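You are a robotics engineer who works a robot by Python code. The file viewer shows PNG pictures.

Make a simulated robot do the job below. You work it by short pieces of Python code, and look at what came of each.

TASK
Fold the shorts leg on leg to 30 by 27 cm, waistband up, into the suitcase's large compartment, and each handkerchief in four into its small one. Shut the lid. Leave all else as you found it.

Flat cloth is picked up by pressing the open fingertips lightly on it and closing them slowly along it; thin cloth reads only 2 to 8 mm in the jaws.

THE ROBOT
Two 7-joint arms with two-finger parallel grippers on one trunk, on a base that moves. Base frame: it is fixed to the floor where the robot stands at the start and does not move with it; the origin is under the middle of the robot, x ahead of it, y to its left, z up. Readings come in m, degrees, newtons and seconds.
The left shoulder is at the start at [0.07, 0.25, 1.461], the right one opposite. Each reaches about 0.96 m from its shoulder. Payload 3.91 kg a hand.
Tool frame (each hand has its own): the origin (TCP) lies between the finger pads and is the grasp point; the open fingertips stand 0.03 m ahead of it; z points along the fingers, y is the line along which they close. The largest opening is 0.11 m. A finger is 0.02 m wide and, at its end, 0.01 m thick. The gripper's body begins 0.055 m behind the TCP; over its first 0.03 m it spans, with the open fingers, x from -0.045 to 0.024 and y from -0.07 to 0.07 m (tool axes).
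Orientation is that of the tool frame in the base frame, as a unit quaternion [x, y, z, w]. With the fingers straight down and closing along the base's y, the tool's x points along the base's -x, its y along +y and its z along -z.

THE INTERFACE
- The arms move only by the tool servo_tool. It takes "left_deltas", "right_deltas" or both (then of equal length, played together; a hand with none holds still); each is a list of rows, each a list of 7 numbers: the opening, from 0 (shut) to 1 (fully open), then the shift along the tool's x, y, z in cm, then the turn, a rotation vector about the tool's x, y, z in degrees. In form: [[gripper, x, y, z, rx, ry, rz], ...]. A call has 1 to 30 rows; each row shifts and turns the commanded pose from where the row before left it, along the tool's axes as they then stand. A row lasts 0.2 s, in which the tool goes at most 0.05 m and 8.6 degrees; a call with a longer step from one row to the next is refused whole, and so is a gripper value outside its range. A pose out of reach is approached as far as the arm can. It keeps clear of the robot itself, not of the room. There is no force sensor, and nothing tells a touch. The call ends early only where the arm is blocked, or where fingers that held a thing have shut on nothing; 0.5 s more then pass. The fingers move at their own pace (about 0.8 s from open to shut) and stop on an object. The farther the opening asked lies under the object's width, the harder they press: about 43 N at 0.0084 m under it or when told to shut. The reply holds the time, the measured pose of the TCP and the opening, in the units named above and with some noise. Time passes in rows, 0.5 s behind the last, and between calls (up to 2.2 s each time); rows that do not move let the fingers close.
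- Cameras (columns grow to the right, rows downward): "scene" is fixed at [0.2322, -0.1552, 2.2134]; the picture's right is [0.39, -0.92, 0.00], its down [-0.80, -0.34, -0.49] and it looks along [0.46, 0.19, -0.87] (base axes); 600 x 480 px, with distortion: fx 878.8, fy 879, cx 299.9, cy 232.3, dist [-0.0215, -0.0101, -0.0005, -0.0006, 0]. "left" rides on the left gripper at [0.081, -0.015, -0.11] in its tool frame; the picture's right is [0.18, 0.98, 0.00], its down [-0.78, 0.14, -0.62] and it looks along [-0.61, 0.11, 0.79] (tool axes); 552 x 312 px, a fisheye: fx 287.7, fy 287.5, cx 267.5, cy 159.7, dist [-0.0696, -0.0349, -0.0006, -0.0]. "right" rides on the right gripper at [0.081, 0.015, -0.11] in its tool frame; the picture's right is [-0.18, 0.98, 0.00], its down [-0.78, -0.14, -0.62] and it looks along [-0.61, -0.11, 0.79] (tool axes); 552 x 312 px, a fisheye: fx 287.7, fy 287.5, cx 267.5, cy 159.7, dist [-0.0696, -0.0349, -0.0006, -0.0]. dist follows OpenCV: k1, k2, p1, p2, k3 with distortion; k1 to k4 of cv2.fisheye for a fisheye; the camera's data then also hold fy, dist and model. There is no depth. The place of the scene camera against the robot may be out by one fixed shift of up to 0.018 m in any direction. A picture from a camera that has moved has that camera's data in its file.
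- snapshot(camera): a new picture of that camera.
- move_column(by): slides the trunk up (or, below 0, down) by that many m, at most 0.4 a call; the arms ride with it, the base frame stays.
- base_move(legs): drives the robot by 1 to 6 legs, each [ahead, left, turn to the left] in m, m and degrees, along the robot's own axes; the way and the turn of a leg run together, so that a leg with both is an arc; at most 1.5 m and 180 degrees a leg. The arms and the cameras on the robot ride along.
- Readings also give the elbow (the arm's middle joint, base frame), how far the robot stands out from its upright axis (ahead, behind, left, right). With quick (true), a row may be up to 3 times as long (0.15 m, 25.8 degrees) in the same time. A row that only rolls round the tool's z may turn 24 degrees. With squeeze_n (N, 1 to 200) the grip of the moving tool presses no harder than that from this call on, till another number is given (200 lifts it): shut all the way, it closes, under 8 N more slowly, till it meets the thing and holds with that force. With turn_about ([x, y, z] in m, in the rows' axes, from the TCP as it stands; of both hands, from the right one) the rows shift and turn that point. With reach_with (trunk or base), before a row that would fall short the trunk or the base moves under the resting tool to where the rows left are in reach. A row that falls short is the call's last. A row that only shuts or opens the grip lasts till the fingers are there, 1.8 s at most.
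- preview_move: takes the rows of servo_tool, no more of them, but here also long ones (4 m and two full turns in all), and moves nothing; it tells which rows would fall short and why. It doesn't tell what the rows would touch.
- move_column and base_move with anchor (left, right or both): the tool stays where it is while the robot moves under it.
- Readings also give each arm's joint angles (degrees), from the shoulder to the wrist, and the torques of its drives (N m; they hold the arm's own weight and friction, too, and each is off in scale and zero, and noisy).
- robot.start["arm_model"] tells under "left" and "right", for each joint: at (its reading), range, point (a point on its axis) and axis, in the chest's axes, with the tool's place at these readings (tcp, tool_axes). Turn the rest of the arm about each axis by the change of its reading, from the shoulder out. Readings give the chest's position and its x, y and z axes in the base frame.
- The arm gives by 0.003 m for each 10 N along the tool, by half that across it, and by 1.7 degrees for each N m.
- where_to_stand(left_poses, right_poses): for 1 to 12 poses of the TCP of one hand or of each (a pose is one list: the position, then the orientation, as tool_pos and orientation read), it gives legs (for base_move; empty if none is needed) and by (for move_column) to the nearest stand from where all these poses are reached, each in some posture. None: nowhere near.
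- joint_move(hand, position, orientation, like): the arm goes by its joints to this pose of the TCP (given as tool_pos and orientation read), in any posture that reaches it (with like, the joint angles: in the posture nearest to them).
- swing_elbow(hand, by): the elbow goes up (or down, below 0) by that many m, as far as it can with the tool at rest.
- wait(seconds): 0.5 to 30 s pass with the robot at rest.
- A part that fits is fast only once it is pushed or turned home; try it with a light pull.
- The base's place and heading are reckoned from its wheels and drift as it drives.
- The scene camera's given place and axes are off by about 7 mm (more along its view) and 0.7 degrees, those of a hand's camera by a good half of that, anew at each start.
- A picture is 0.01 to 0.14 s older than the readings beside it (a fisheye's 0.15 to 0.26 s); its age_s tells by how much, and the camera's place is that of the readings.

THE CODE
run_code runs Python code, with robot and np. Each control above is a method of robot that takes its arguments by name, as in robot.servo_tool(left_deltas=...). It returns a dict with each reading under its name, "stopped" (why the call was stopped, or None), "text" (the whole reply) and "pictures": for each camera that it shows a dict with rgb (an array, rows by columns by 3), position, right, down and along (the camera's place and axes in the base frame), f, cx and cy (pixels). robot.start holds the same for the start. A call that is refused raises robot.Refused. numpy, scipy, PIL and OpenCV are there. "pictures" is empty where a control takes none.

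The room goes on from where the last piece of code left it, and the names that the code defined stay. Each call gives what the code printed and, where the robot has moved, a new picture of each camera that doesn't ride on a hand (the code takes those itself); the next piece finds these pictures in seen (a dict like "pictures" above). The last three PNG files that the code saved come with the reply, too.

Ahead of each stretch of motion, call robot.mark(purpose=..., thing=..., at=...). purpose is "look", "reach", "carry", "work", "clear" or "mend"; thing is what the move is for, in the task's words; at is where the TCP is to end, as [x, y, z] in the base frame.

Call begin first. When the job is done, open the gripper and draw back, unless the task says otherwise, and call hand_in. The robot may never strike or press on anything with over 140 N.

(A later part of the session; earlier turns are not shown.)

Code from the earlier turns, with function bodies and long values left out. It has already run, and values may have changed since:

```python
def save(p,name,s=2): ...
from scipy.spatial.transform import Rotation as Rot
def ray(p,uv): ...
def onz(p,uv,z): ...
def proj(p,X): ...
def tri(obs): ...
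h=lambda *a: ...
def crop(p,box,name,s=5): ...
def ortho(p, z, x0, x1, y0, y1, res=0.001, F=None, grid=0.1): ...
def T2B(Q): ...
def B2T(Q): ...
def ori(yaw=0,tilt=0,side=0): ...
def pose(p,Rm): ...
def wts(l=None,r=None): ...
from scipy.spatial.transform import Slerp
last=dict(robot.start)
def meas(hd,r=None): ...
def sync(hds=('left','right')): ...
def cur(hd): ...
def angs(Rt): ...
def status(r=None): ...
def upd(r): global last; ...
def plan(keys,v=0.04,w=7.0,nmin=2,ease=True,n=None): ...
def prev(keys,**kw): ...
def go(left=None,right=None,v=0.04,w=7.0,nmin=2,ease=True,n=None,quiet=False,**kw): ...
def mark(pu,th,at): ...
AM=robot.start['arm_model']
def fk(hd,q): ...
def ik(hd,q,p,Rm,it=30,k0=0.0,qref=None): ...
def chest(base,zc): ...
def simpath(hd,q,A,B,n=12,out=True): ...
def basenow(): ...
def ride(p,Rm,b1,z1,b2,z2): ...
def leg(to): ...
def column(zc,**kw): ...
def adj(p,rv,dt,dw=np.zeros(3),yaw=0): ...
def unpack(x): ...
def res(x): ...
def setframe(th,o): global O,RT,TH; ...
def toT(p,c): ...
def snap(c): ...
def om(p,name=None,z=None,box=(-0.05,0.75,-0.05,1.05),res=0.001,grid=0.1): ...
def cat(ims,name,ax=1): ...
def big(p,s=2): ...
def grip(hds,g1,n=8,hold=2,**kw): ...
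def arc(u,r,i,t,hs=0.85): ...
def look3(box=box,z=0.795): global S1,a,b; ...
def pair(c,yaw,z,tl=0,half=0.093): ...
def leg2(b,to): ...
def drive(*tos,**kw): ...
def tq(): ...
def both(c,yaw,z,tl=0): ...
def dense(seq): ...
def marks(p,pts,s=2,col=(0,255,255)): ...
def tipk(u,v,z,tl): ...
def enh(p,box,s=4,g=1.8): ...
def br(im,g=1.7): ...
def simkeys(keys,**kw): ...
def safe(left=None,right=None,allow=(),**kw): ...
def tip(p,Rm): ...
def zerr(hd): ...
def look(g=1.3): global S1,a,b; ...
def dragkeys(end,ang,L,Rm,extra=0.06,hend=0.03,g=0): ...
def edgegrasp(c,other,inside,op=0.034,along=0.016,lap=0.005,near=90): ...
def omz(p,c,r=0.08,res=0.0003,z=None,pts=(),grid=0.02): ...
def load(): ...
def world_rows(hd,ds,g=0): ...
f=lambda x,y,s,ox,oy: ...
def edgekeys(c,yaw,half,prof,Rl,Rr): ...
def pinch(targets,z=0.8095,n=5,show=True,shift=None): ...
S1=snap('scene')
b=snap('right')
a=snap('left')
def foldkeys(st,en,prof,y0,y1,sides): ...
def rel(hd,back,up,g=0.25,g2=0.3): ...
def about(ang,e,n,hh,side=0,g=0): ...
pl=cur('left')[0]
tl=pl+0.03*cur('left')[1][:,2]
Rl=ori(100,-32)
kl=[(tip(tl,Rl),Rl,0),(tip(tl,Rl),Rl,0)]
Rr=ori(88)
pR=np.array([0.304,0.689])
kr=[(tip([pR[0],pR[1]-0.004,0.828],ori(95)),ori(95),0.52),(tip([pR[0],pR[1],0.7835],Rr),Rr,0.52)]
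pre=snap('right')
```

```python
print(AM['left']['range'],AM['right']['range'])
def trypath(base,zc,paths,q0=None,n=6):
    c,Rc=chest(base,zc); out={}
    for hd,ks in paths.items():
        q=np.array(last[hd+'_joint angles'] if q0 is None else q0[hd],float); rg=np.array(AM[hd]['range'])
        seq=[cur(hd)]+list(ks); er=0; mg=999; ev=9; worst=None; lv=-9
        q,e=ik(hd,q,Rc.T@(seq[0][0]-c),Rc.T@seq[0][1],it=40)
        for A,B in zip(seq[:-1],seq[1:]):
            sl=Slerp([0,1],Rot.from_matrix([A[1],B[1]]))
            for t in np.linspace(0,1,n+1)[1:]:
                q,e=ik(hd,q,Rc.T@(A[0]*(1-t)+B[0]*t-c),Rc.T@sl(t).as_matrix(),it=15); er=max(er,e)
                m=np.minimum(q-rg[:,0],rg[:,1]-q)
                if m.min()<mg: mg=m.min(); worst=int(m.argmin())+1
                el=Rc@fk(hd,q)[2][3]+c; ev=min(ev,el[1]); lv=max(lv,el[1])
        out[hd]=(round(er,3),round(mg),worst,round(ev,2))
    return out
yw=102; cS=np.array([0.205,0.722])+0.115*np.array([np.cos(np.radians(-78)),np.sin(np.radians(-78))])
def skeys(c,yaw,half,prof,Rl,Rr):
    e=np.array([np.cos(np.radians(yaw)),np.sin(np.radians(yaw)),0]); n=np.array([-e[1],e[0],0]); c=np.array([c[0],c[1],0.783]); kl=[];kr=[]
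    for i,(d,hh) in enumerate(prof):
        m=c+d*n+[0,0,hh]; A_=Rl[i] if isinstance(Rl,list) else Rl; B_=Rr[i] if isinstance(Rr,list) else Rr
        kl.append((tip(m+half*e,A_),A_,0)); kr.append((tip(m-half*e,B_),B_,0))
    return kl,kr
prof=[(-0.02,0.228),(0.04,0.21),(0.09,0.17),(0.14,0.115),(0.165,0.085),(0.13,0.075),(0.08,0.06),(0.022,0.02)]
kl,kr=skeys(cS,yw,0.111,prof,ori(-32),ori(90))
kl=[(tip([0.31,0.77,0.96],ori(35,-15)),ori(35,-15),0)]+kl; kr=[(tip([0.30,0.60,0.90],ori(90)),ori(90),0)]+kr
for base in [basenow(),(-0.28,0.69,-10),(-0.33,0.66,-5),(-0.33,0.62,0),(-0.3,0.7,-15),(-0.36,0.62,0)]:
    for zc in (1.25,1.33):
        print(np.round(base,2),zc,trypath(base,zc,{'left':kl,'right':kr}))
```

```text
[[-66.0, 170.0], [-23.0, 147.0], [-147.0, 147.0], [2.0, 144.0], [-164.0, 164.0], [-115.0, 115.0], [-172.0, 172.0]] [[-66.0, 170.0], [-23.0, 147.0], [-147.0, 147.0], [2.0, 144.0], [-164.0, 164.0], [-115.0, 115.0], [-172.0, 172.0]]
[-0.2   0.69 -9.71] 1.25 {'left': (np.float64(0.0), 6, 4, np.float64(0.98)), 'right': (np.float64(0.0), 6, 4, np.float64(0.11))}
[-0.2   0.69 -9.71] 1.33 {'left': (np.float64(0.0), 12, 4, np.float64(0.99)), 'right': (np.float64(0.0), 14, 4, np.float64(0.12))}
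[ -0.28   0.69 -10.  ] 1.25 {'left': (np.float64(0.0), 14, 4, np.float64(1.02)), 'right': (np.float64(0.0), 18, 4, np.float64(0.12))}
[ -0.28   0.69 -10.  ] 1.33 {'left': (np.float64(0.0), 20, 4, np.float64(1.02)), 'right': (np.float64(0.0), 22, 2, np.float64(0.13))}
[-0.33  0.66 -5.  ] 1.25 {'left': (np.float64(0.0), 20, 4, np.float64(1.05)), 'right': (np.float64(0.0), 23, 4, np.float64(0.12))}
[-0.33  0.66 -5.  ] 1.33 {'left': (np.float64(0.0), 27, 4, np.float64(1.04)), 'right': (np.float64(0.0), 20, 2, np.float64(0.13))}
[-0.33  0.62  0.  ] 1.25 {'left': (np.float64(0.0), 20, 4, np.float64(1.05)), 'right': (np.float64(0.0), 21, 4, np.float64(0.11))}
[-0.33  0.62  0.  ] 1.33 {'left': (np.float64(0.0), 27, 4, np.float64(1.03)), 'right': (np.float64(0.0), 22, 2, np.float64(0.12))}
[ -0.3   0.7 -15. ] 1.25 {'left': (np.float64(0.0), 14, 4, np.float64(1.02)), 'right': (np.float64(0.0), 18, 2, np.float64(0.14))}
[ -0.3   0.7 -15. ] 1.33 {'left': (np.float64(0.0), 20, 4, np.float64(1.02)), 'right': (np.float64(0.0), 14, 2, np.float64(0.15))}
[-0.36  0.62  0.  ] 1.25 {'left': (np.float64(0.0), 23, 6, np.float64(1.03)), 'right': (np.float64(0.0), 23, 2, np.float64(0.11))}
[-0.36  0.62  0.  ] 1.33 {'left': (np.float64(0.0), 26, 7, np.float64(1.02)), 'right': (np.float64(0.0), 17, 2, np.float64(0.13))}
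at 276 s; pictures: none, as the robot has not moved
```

```python
mark('work','purple handkerchief',[0.26,0.62,1.04])
kl=[(tip([0.32,0.785,0.92],ori(45,-15)),ori(45,-15),0),(tip([0.245,0.738,0.93],ori(-25,0)),ori(-25,0),0)]
kr=[(tip([0.315,0.62,0.86],ori(90)),ori(90),0),(tip([0.29,0.527,0.945],ori(98)),ori(98),0)]
ok=safe(left=kl,right=kr,v=0.035,w=8.4)
if ok: column(1.33); status()
look(1.2)
cat([enh(S1,(0,280,200,480),4,1.0)],'b.png')
```

```text
18 rows: every row is in reach
left T [0.2446 0.7362 0.9598] ang [-25.3  -0.   -0.2] err mm [-0.4 -1.8 -0.2] grip 0.0018 elbow [0.26 1.11 1.19] q [78.7, 39.2, -94.5, 125.1, -104.0, 85.5, -108.7]
right T [0.2901 0.5271 0.9763] ang [98.1  0.1  0.2] err mm [0.1 0.1 1.3] grip 0.002 elbow [0.14 0.19 1.2 ] q [83.0, 30.7, -94.1, 109.8, 81.6, -84.7, -28.2]
base [-0.2     0.6917] -9.7 chest z 1.2491 out [0.57, 0.29, 0.56, 0.51] t 280.1 stopped None
left T [0.2452 0.7367 1.0401] ang [-25.3  -0.   -0.2] err mm [0. 0. 0.] grip 0.0018 elbow [0.26 1.11 1.27] q [78.9, 39.3, -94.8, 125.1, -104.0, 85.2, -108.7]
right T [0.2903 0.5272 1.0564] ang [98.1  0.1  0.2] err mm [0. 0. 0.] grip 0.002 elbow [0.14 0.19 1.29] q [83.2, 30.7, -94.5, 109.8, 81.6, -84.4, -28.2]
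base [-0.2001  0.6917] -9.7 chest z 1.3304 out [0.57, 0.29, 0.56, 0.51] t 281.6 stopped None
at 282 s; pictures: scene, a.png, b.png
```

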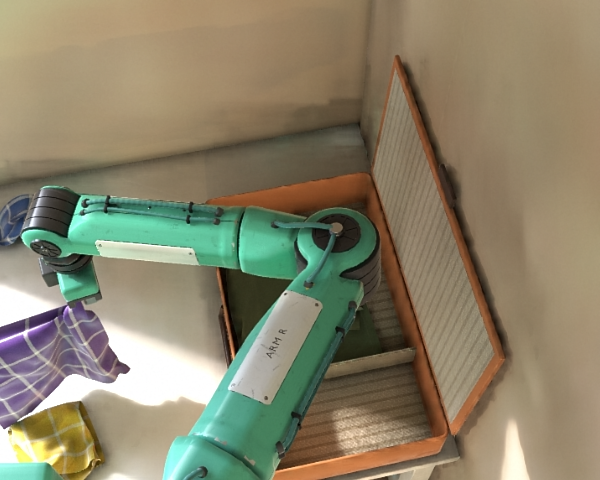

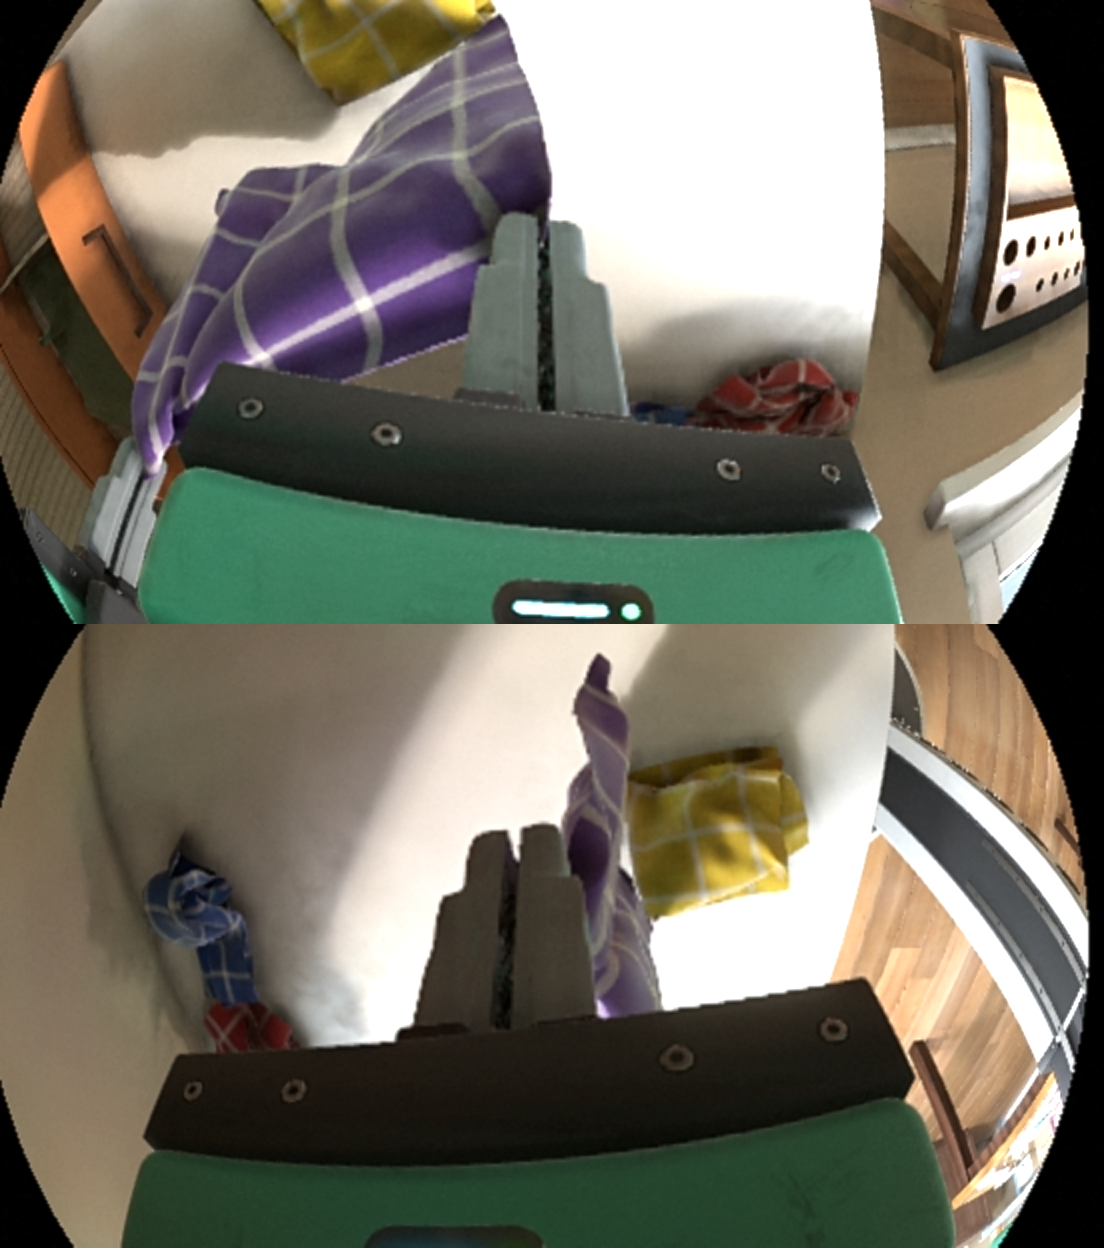

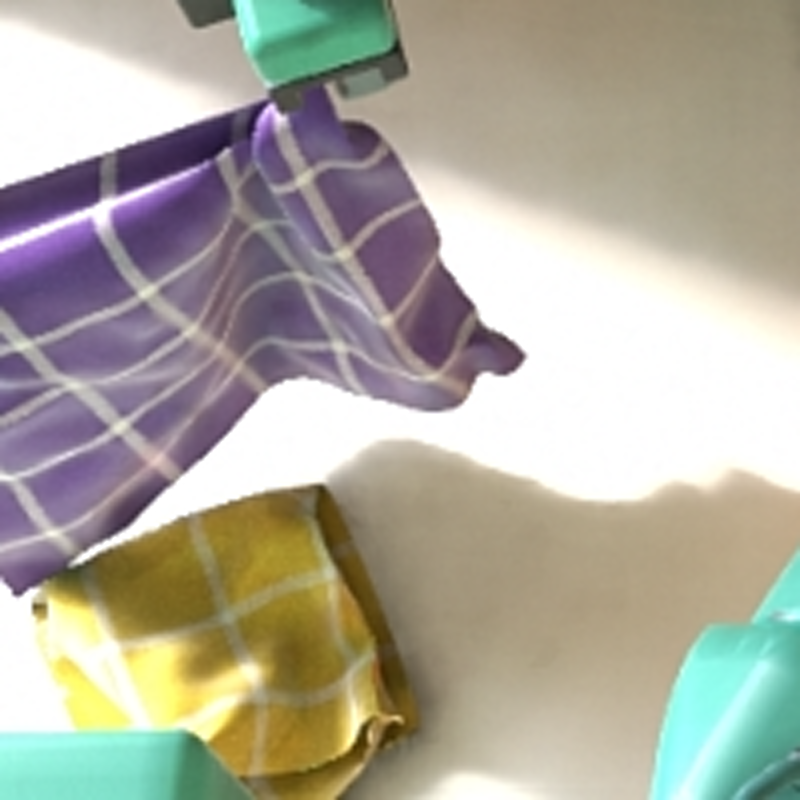

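```python
yw=102; cS=np.array([0.212,0.602]); half=0.1115
pL_=[(-0.015,0.226),(0.04,0.21),(0.09,0.177),(0.14,0.128),(0.17,0.088)]
pR_=[(-0.02,0.232),(0.045,0.203),(0.10,0.17),(0.155,0.125),(0.185,0.085)]
kl=skeys(cS,yw,half,pL_,ori(-35),ori(98))[0]; kr=skeys(cS,yw,half,pR_,ori(-35),ori(98))[1]
print([round(np.linalg.norm(x[0]-y[0]),3) for x,y in zip(kl,kr)])
ok=safe(left=kl,right=kr,v=0.025)
look(1.2); print(load())
cat([enh(S1,(0,330,220,480),4,1.0),om(b,None,box=(0.0,0.36,0.42,0.80),res=0.0006,grid=0.05)],'b.png')
```

```text
[np.float64(0.223), np.float64(0.223), np.float64(0.223), np.float64(0.224), np.float64(0.224)]
14 rows: every row is in reach
left T [0.0223 0.672  0.9021] ang [-34.9   0.1   0.1] err mm [-0.2 -3.7  1.1] grip 0.0018 elbow [0.25 0.96 1.12] q [58.9, 15.9, -113.6, 130.0, -133.5, 87.7, -83.5]
right T [0.0536 0.4552 0.8986] ang [98.   0.3 -0. ] err mm [-0.6  0.7  0.6] grip 0.002 elbow [0.01 0.1  1.2 ] q [62.6, 49.7, -112.8, 135.4, 44.9, -74.8, -12.1]
base [-0.2     0.6917] -9.7 chest z 1.3306 out [0.49, 0.29, 0.42, 0.62] t 287.3 stopped None
{'left': [-0.2, -3.7, 1.1], 'right': [-0.6, 0.7, 0.6]}
at 287 s; pictures: scene, a.png, b.png
```

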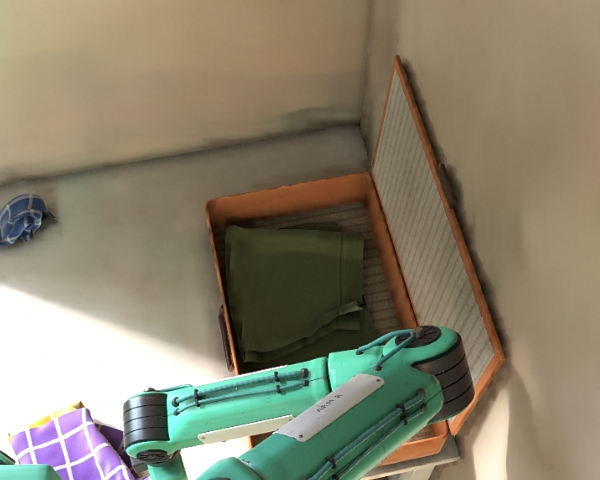

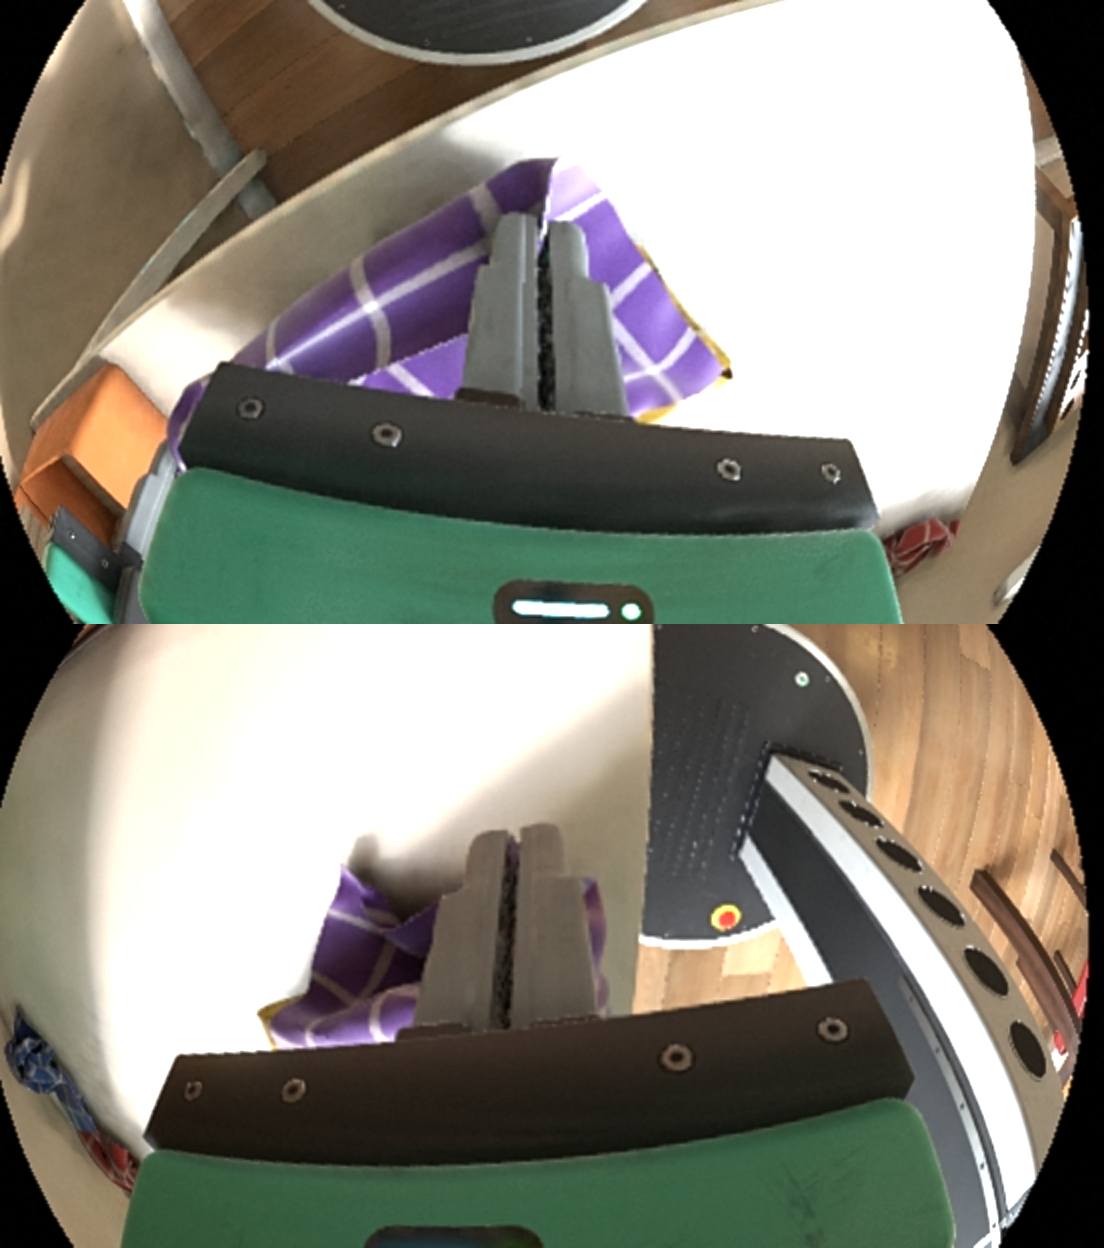

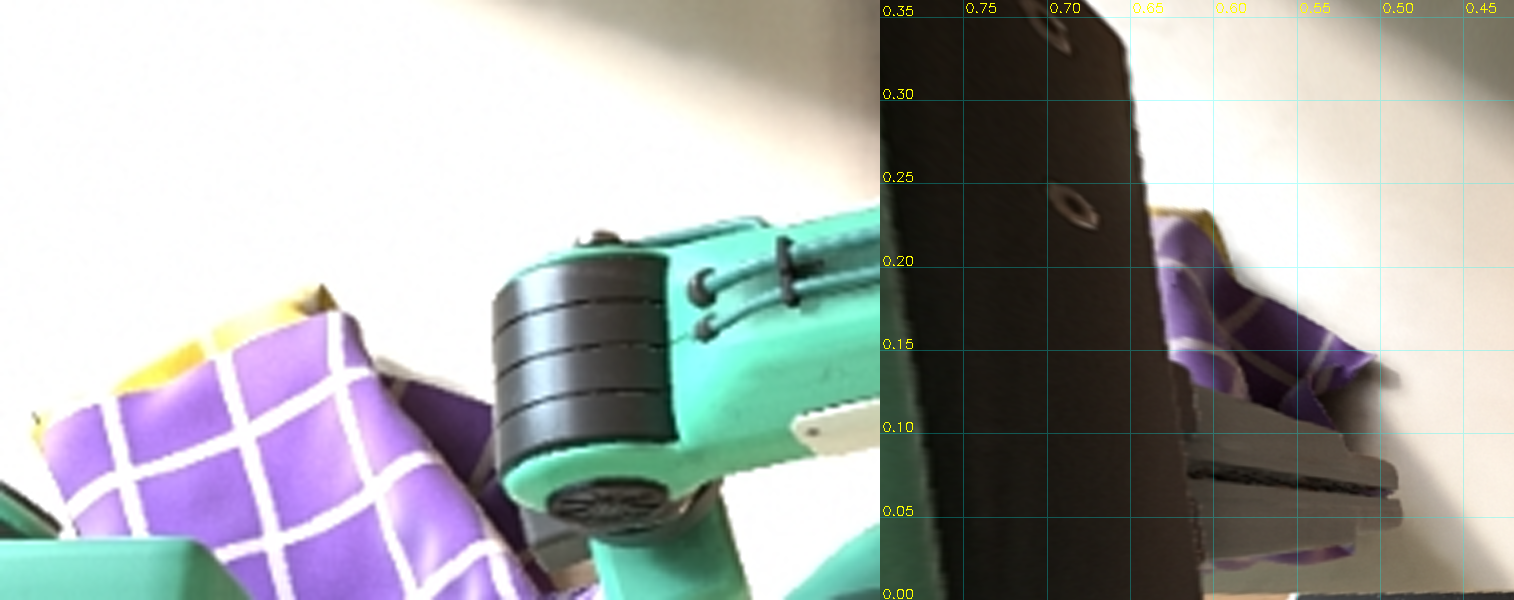

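```python
def skeys2(c,yaw,span,profL,profR,Rl,Rr,el=0.1115):
    e=np.array([np.cos(np.radians(yaw)),np.sin(np.radians(yaw)),0]); n=np.array([-e[1],e[0],0]); c=np.array([c[0],c[1],0.783]); kl=[];kr=[]
    for i,((d1,h1),(d2,h2)) in enumerate(zip(profL,profR)):
        A_=Rl[i] if isinstance(Rl,list) else Rl; B_=Rr[i] if isinstance(Rr,list) else Rr
        w_=np.sqrt(span**2-(d1-d2)**2-(h1-h2)**2)
        kl.append((tip(c+d1*n+el*e+[0,0,h1],A_),A_,0)); kr.append((tip(c+d2*n+(el-w_)*e+[0,0,h2],B_),B_,0))
    return kl,kr
mark('mend','purple handkerchief',[0.29,0.51,1.0])
pL_=[(0.13,0.14),(0.06,0.195),(0.015,0.215),(0.02,0.205)]
pR_=[(0.12,0.16),(0.02,0.225),(-0.06,0.24),(-0.06,0.195)]
kl,kr=skeys2(cS,yw,0.221,pL_,pR_,ori(-35),ori(102))
ok=safe(left=kl,right=kr,v=0.03)
look(1.2); print(load())
cat([enh(S1,(0,280,200,480),4,1.0),om(b,None,box=(0.05,0.42,0.42,0.80),res=0.0005,grid=0.05)],'b.png')
```

```text
14 rows: every row is in reach
left T [0.1695 0.7059 1.0196] ang [-34.8   0.1   0.2] err mm [ 0.2 -1.   1.6] grip 0.0018 elbow [0.28 1.06 1.24] q [76.3, 31.4, -98.9, 131.3, -109.8, 86.1, -103.4]
right T [0.29   0.5227 1.0089] ang [101.8   0.2   0.1] err mm [-0.3  0.4  0.9] grip 0.002 elbow [0.14 0.19 1.26] q [79.8, 30.7, -97.6, 108.1, 77.4, -80.5, -32.7]
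base [-0.2     0.6917] -9.7 chest z 1.3303 out [0.57, 0.29, 0.51, 0.51] t 290.4 stopped None
{'left': [0.2, -1.0, 1.6], 'right': [-0.3, 0.4, 0.9]}
at 291 s; pictures: scene, a.png, b.png
```

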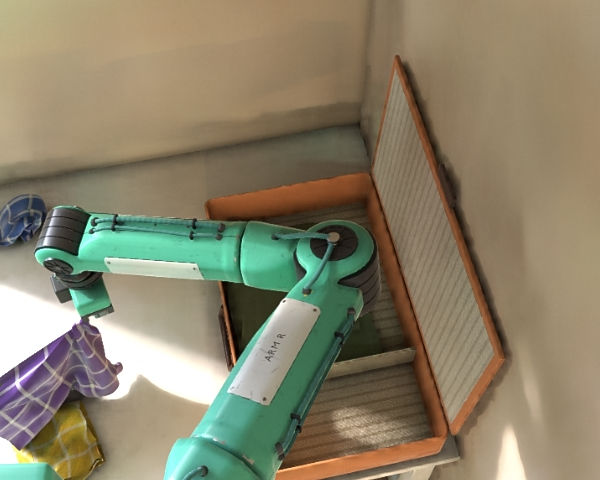

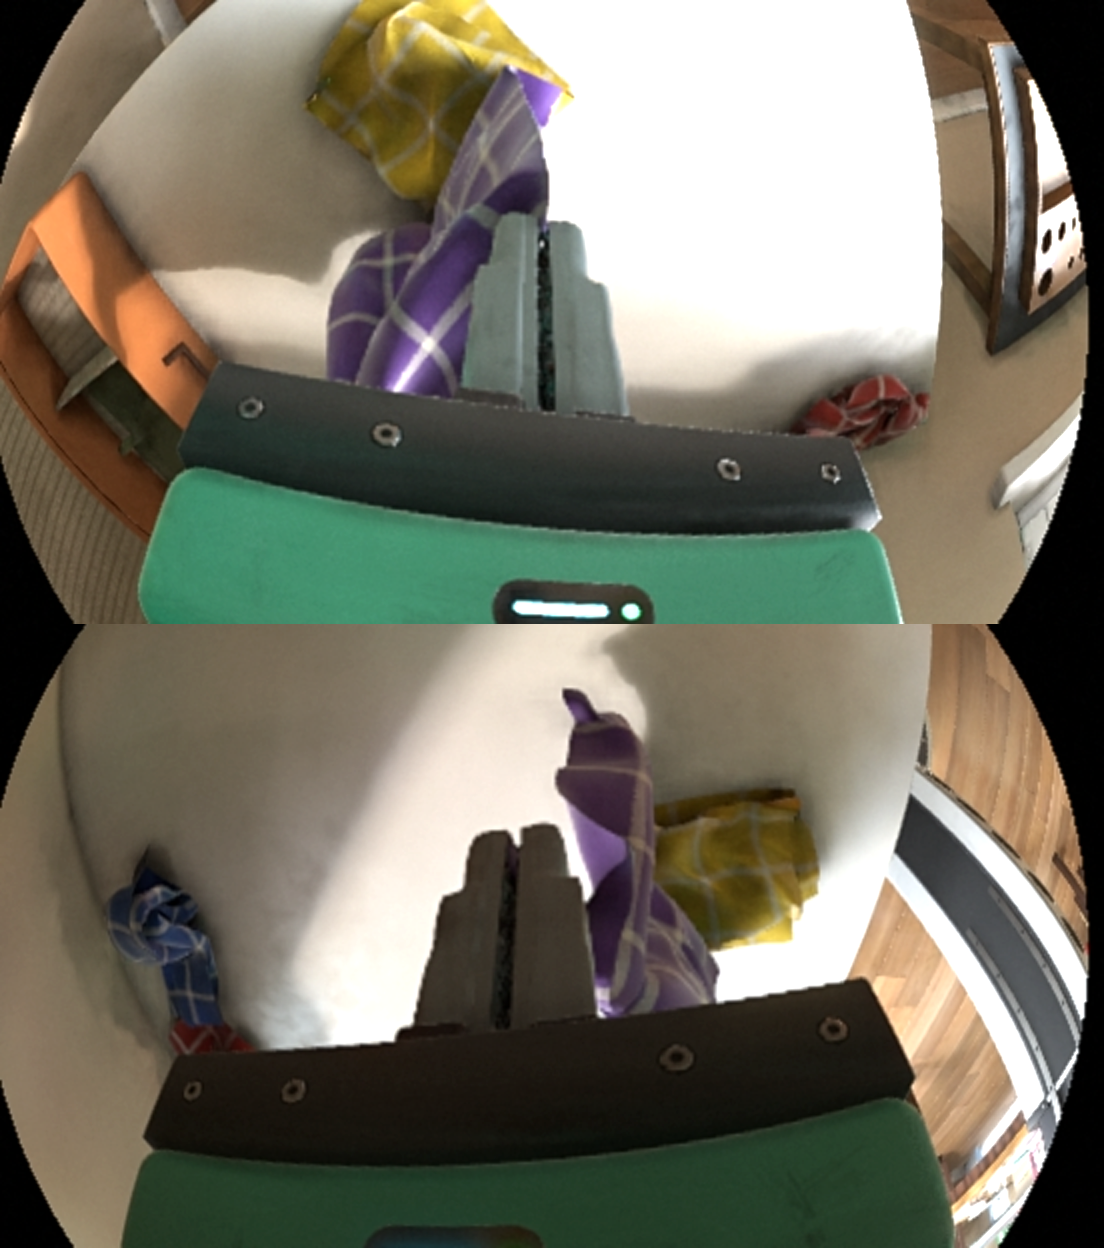

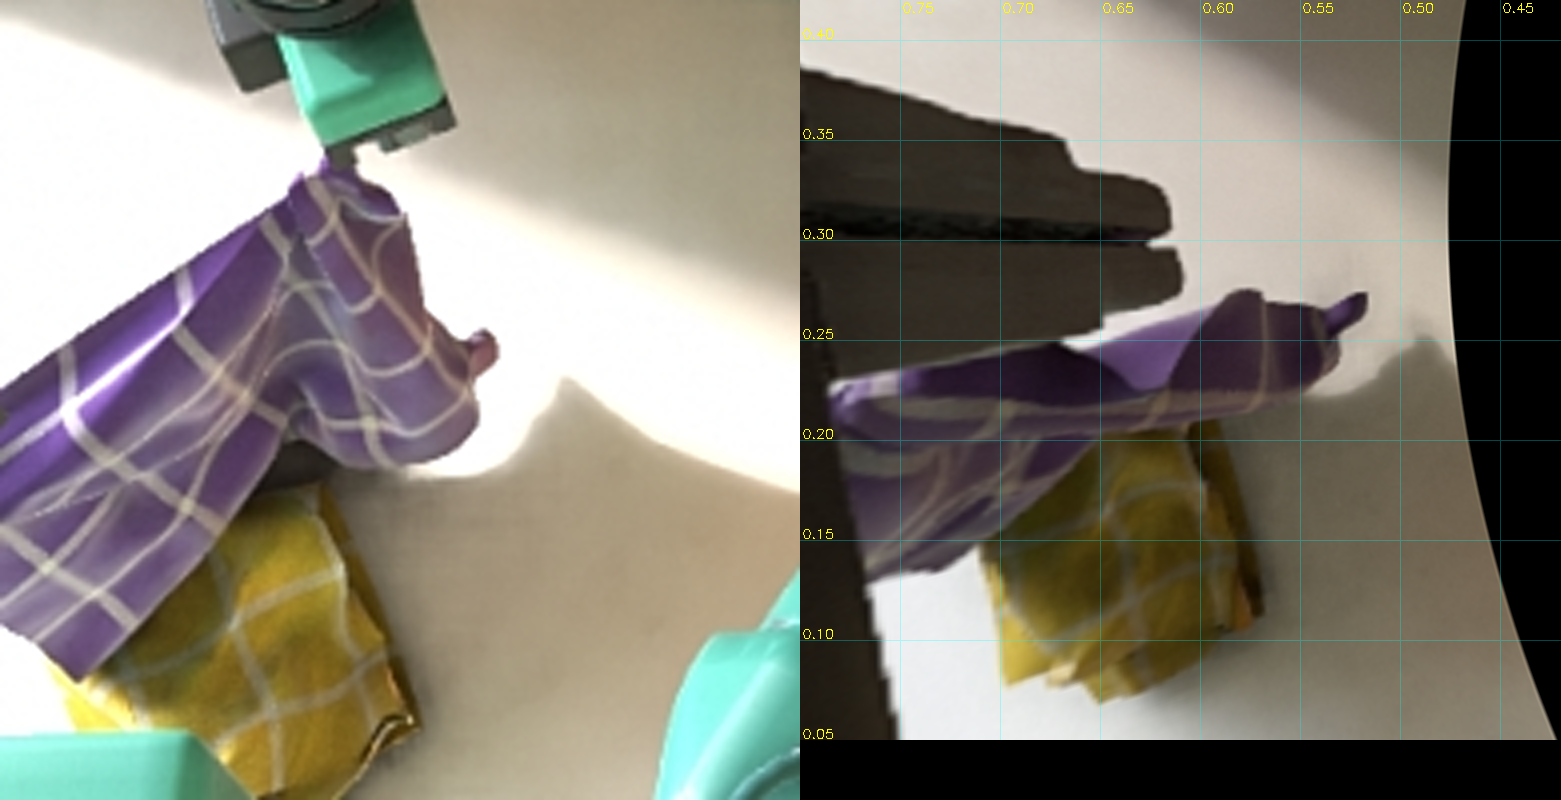

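```python
print(tri([(b,h(567,693-624)),(S1,f(488,333,4,0,280))]))
print(tri([(b,h(608,716-624)),(S1,f(472,420,4,0,280))]))
print(tri([(a,h(383,236)),(S1,f(378,462,4,0,280))]))
cat([enh(b,(250,20,370,200),5,1.7),enh(S1,(50,310,140,410),9,1.0)],'b.png')
```

```text
(array([0.2725, 0.519 , 0.7972]), [array([-0.6,  2.4]), array([1.8, 0.1])])
(array([0.2448, 0.5356, 0.7737]), [array([-0.1,  0.4]), array([0.4, 0. ])])
(array([0.2191, 0.5719, 0.8073]), [array([0.6, 1.4]), array([0.2, 1.2])])
at 291 s; pictures: b.png
```

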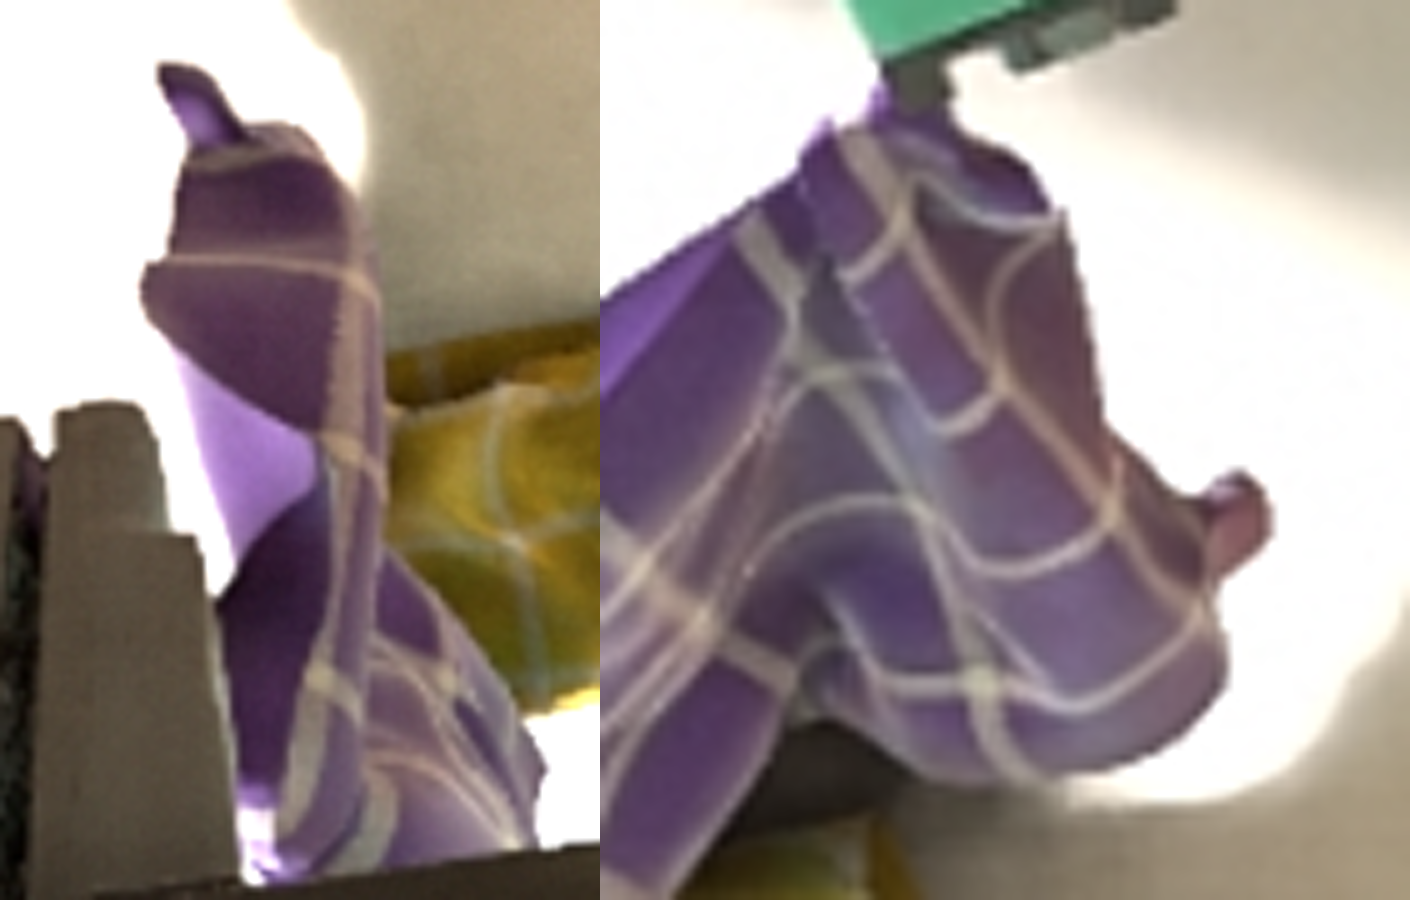

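```python
Lean=lambda ang: ori(102,-ang)@ori(102).T
RL=Lean(30)@ori(-35); RR=Lean(32)@ori(102)
kl,kr=skeys2(cS,yw,0.224,[(0.02,0.208),(0.02,0.205)],[(-0.065,0.215),(-0.065,0.195)],RL,RR)
ok=safe(left=kl,right=kr,v=0.03)
look(1.2); print(load())
cat([enh(S1,(0,280,200,480),4,1.0),om(b,None,box=(0.05,0.42,0.42,0.80),res=0.0005,grid=0.05)],'b.png')
```

```text
7 rows: every row is in reach
left T [0.1674 0.7203 1.0155] ang [-39.   23.1 -19.7] err mm [ 1.3 -1.3  1.5] grip 0.0018 elbow [0.2  1.18 1.22] q [65.7, 50.7, -97.3, 140.9, -134.4, 59.2, -108.4]
right T [0.2919 0.5385 1.0044] ang [102.2 -31.8   0.2] err mm [-0.3  0.8  1. ] grip 0.002 elbow [0.2  0.29 1.29] q [85.1, 13.4, -109.3, 102.9, 69.7, -101.3, -19.4]
base [-0.2     0.6917] -9.7 chest z 1.3303 out [0.56, 0.29, 0.62, 0.39] t 294.3 stopped None
{'left': [1.3, -1.3, 1.5], 'right': [-0.3, 0.8, 1.0]}
at 294 s; pictures: scene, a.png, b.png
```

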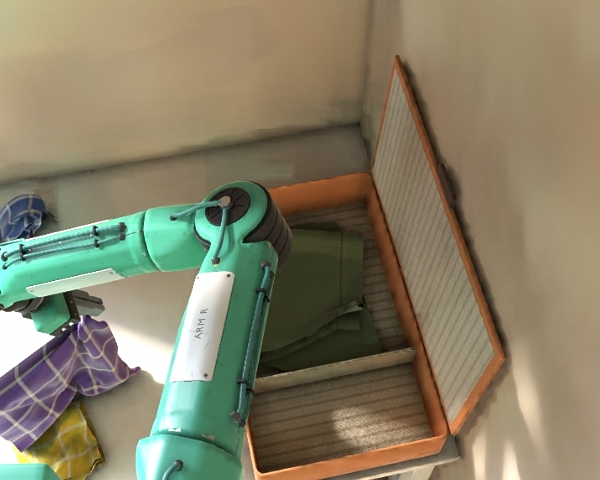

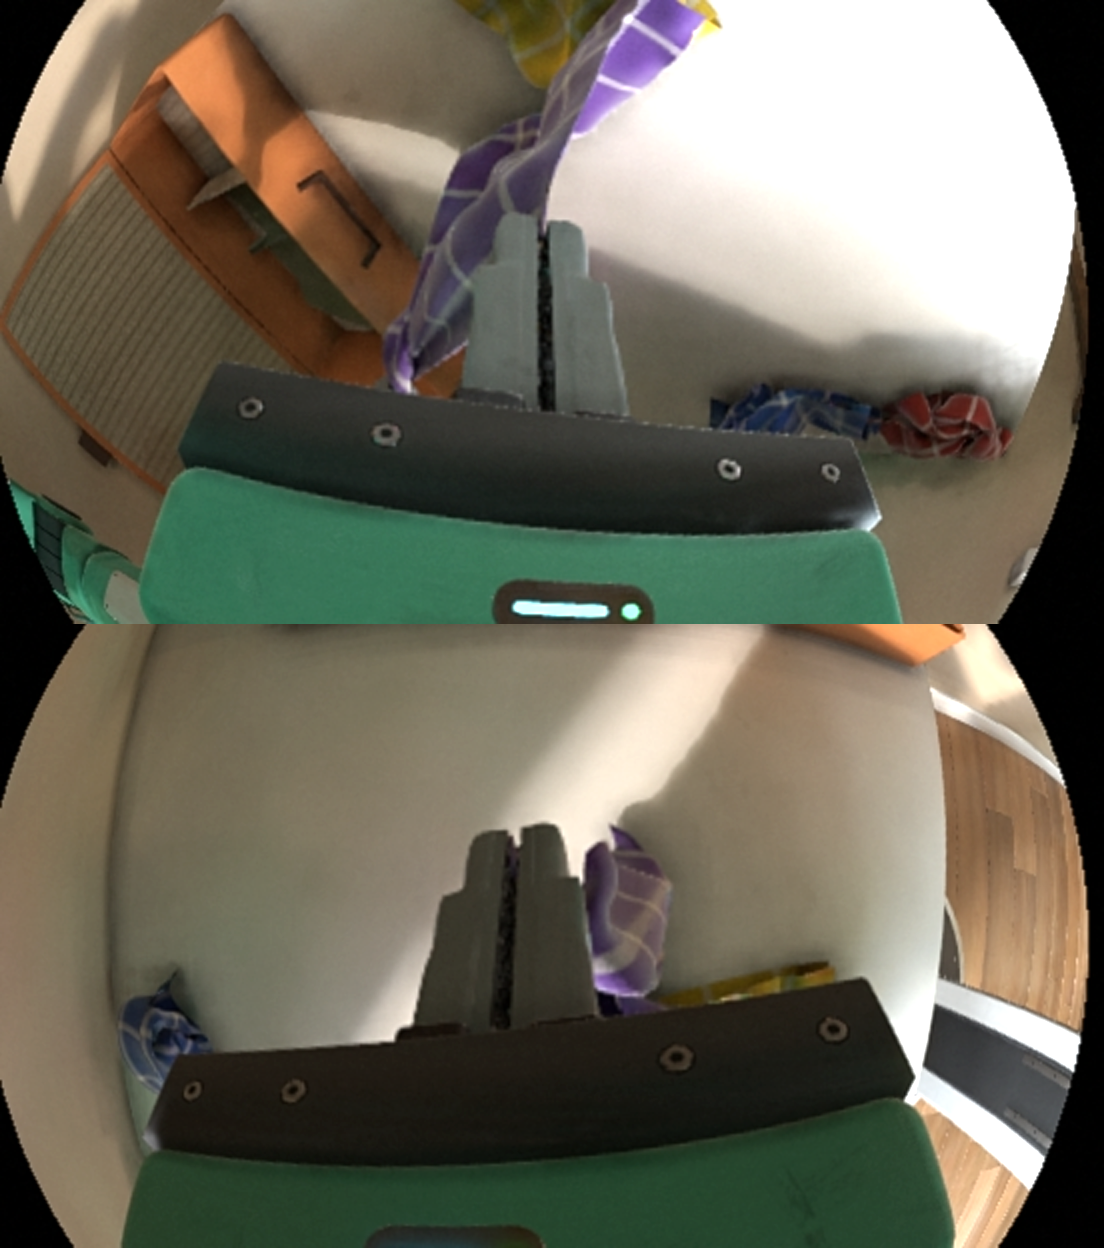

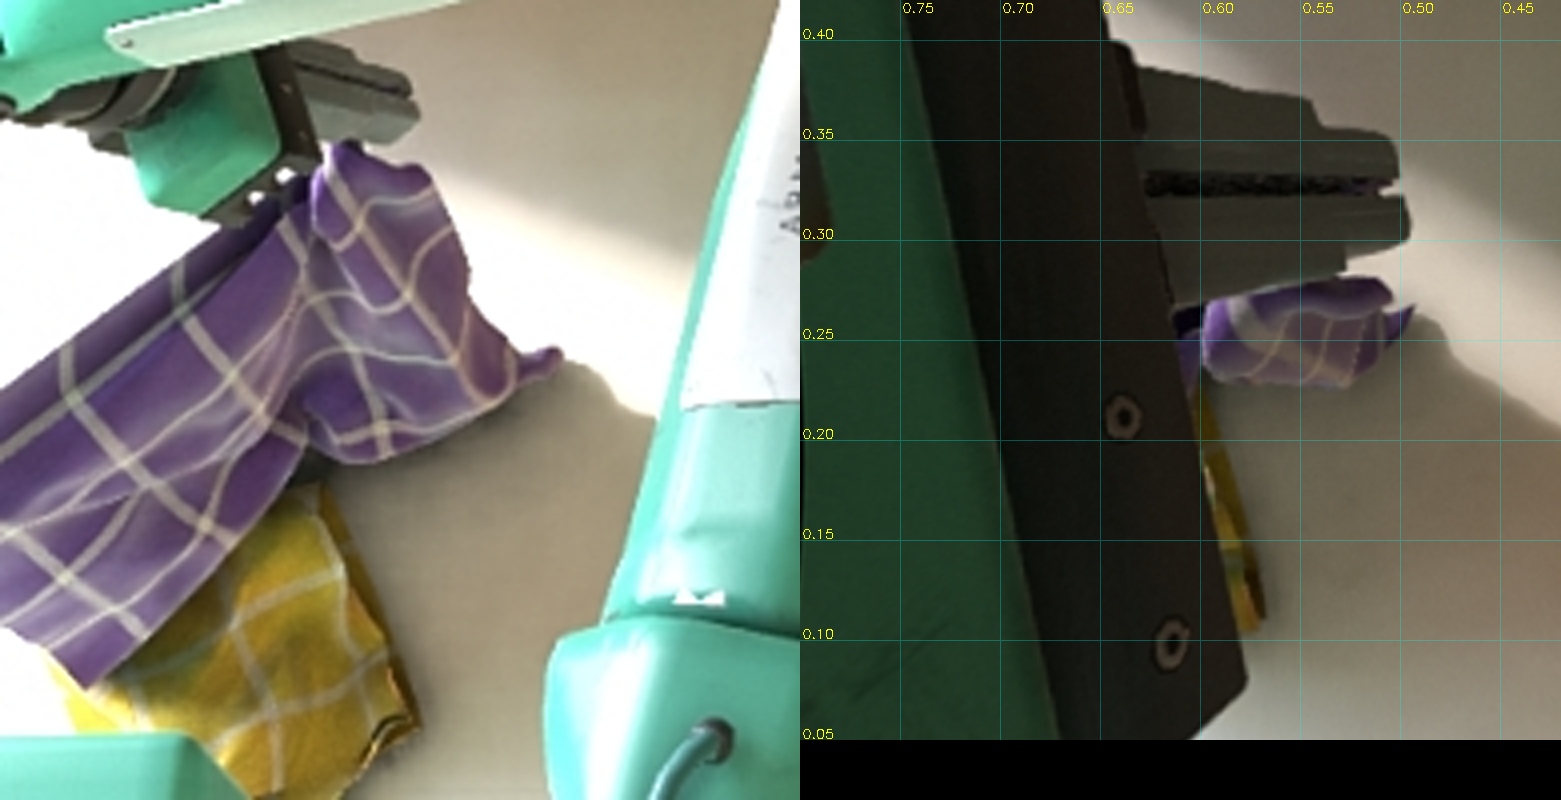

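```python
mark('work','purple handkerchief',[0.08,0.46,0.89])
pL_=[(0.05,0.19),(0.095,0.16),(0.135,0.125),(0.16,0.09)]
pR_=[(-0.01,0.16),(0.055,0.125),(0.11,0.095),(0.148,0.072)]
kl,kr=skeys2(cS,yw,0.223,pL_,pR_,[Lean(x)@ori(-35) for x in (22,14,9,6)],[Lean(x)@ori(102) for x in (30,26,22,20)])
ok=safe(left=kl,right=kr,v=0.025)
look(1.2); print(load())
cat([enh(S1,(0,330,220,480),4,1.0),om(b,None,box=(0.0,0.36,0.42,0.80),res=0.0006,grid=0.05)],'b.png')
```

```text
12 rows: every row is in reach
left T [0.032  0.6787 0.9039] ang [-35.    4.7  -4.2] err mm [ 0.4 -2.2  1.1] grip 0.0018 elbow [0.23 1.01 1.1 ] q [53.8, 22.3, -109.7, 132.7, -141.7, 86.9, -88.7]
right T [0.0883 0.4739 0.8836] ang [101.8 -19.9  -0.2] err mm [0.3 0.7 0.4] grip 0.002 elbow [0.12 0.2  1.2 ] q [70.6, 29.1, -123.2, 127.4, 47.7, -90.1, -0.3]
base [-0.2     0.6917] -9.7 chest z 1.3306 out [0.49, 0.29, 0.46, 0.51] t 297.2 stopped None
{'left': [0.4, -2.2, 1.1], 'right': [0.3, 0.7, 0.4]}
at 297 s; pictures: scene, a.png, b.png
```

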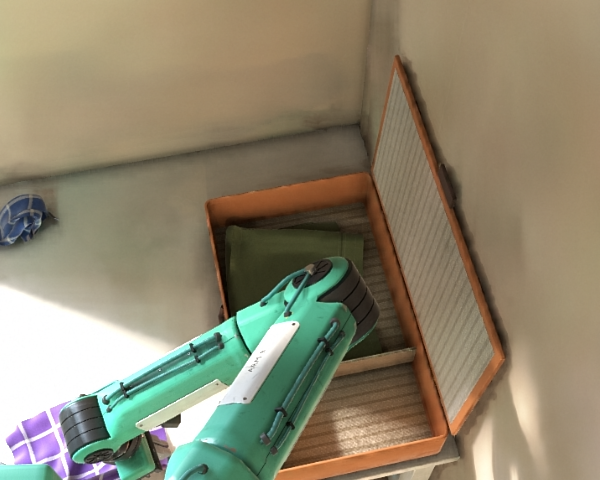

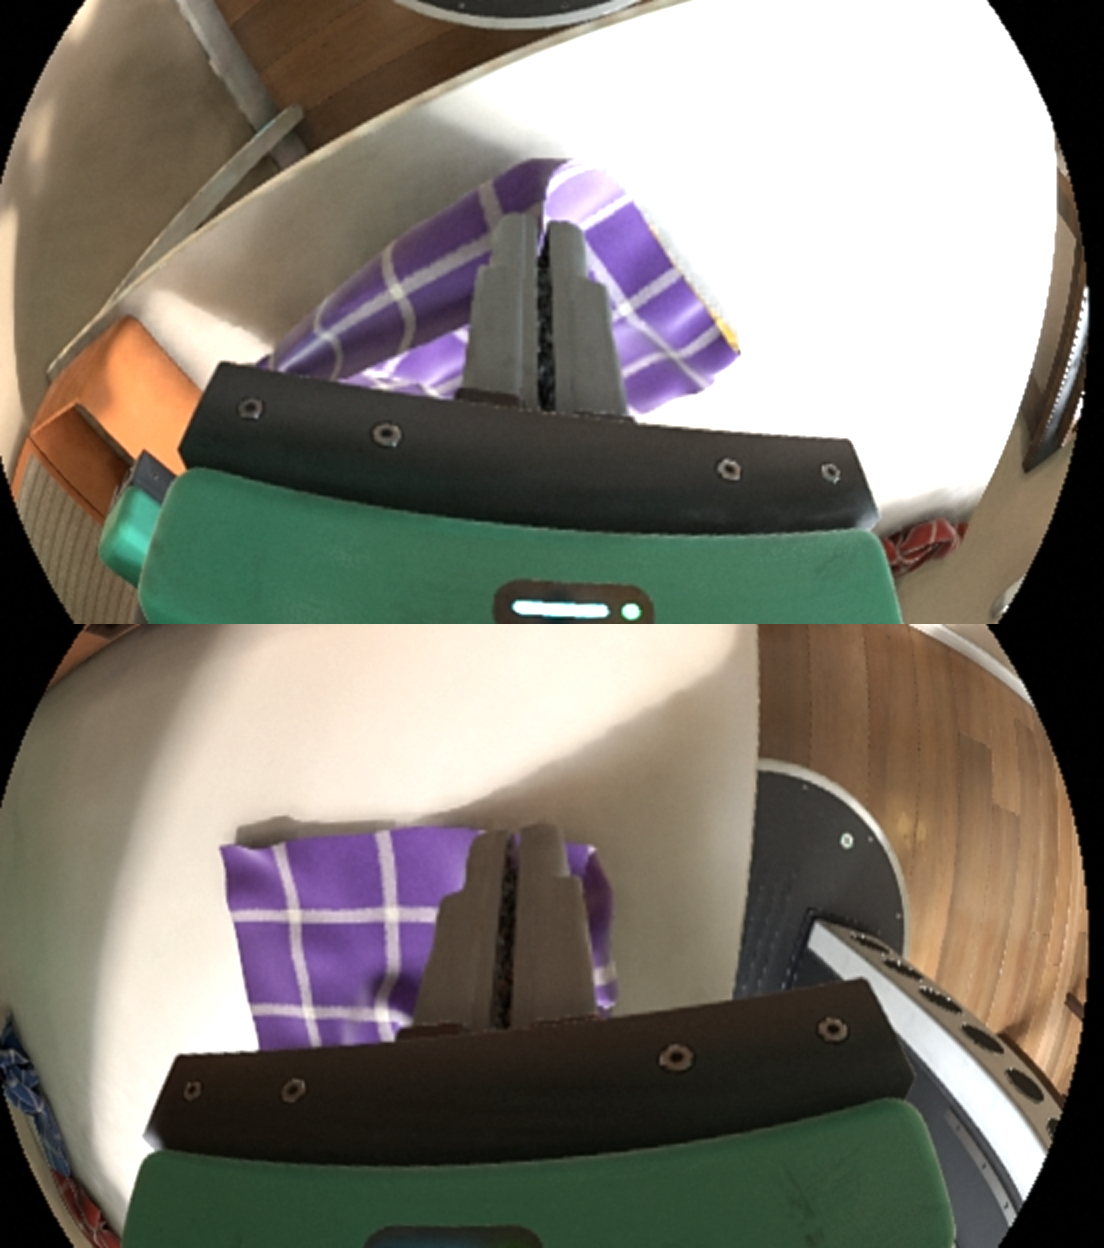

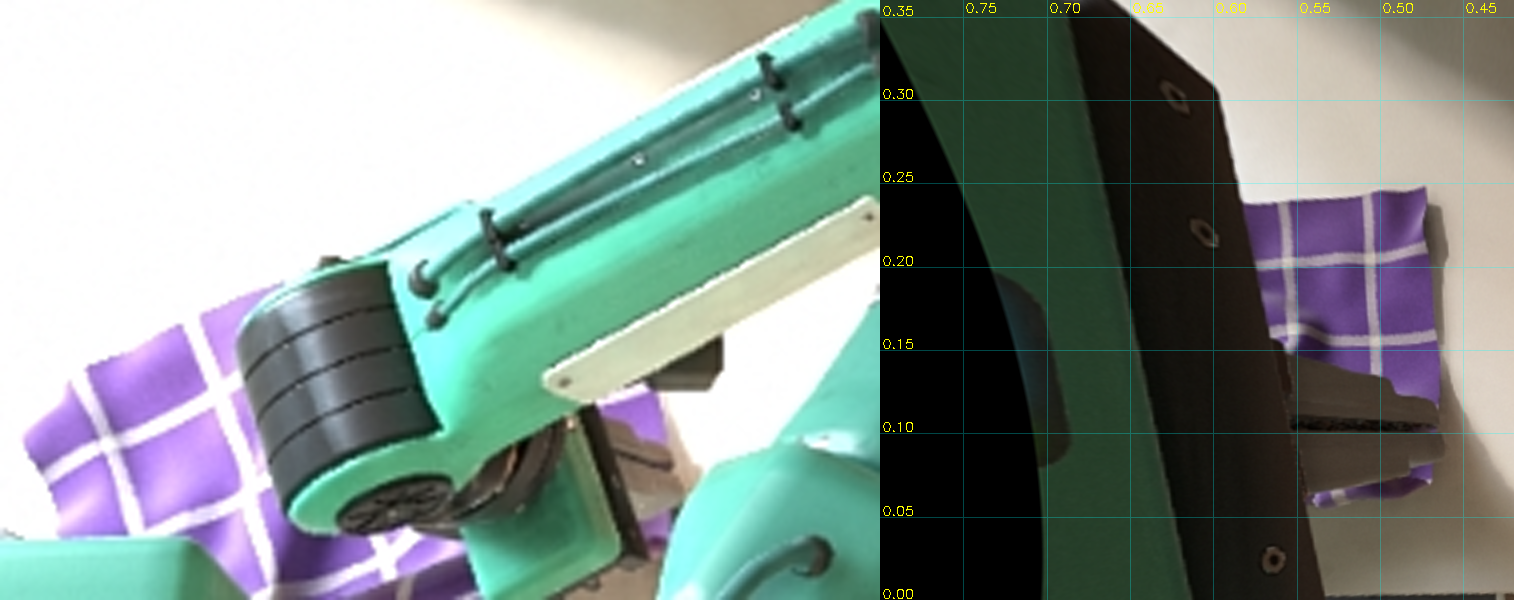

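```python
mark('work','purple handkerchief',[0.235,0.484,0.82])
pL_=[(0.125,0.098),(0.075,0.078),(0.018,0.028)]
pR_=[(0.112,0.076),(0.06,0.058),(0.001,0.008)]
kl,kr=skeys2(cS,yw,0.223,pL_,pR_,[Lean(x)@ori(-35) for x in (6,8,8)],[Lean(x)@ori(y) for x,y in ((17,112),(12,125),(8,138))],el=0.104)
print(kl[-1][0],kr[-1][0])
ok=safe(left=kl,right=kr,v=0.022)
look(1.1); print(load())
```

```text
[0.1719 0.7041 0.8407] [0.2346 0.491  0.8207]
10 rows: every row is in reach
left T [0.1713 0.7023 0.8417] ang [-35.2   5.7  -5.3] err mm [-0.6 -1.8  1. ] grip 0.0018 elbow [0.23 1.07 1.14] q [58.7, 32.8, -107.7, 117.1, -134.8, 67.4, -109.2]
right T [0.2345 0.4924 0.822 ] ang [137.6  -6.5   4.7] err mm [-0.1  1.4  1.3] grip 0.002 elbow [0.15 0.22 1.22] q [75.2, 24.4, -123.0, 101.8, 61.2, -63.8, -56.7]
base [-0.2     0.6917] -9.7 chest z 1.3295 out [0.54, 0.29, 0.53, 0.48] t 299.6 stopped None
{'left': [-0.6, -1.8, 1.0], 'right': [-0.1, 1.4, 1.3]}
at 300 s; pictures: scene, a.png
```

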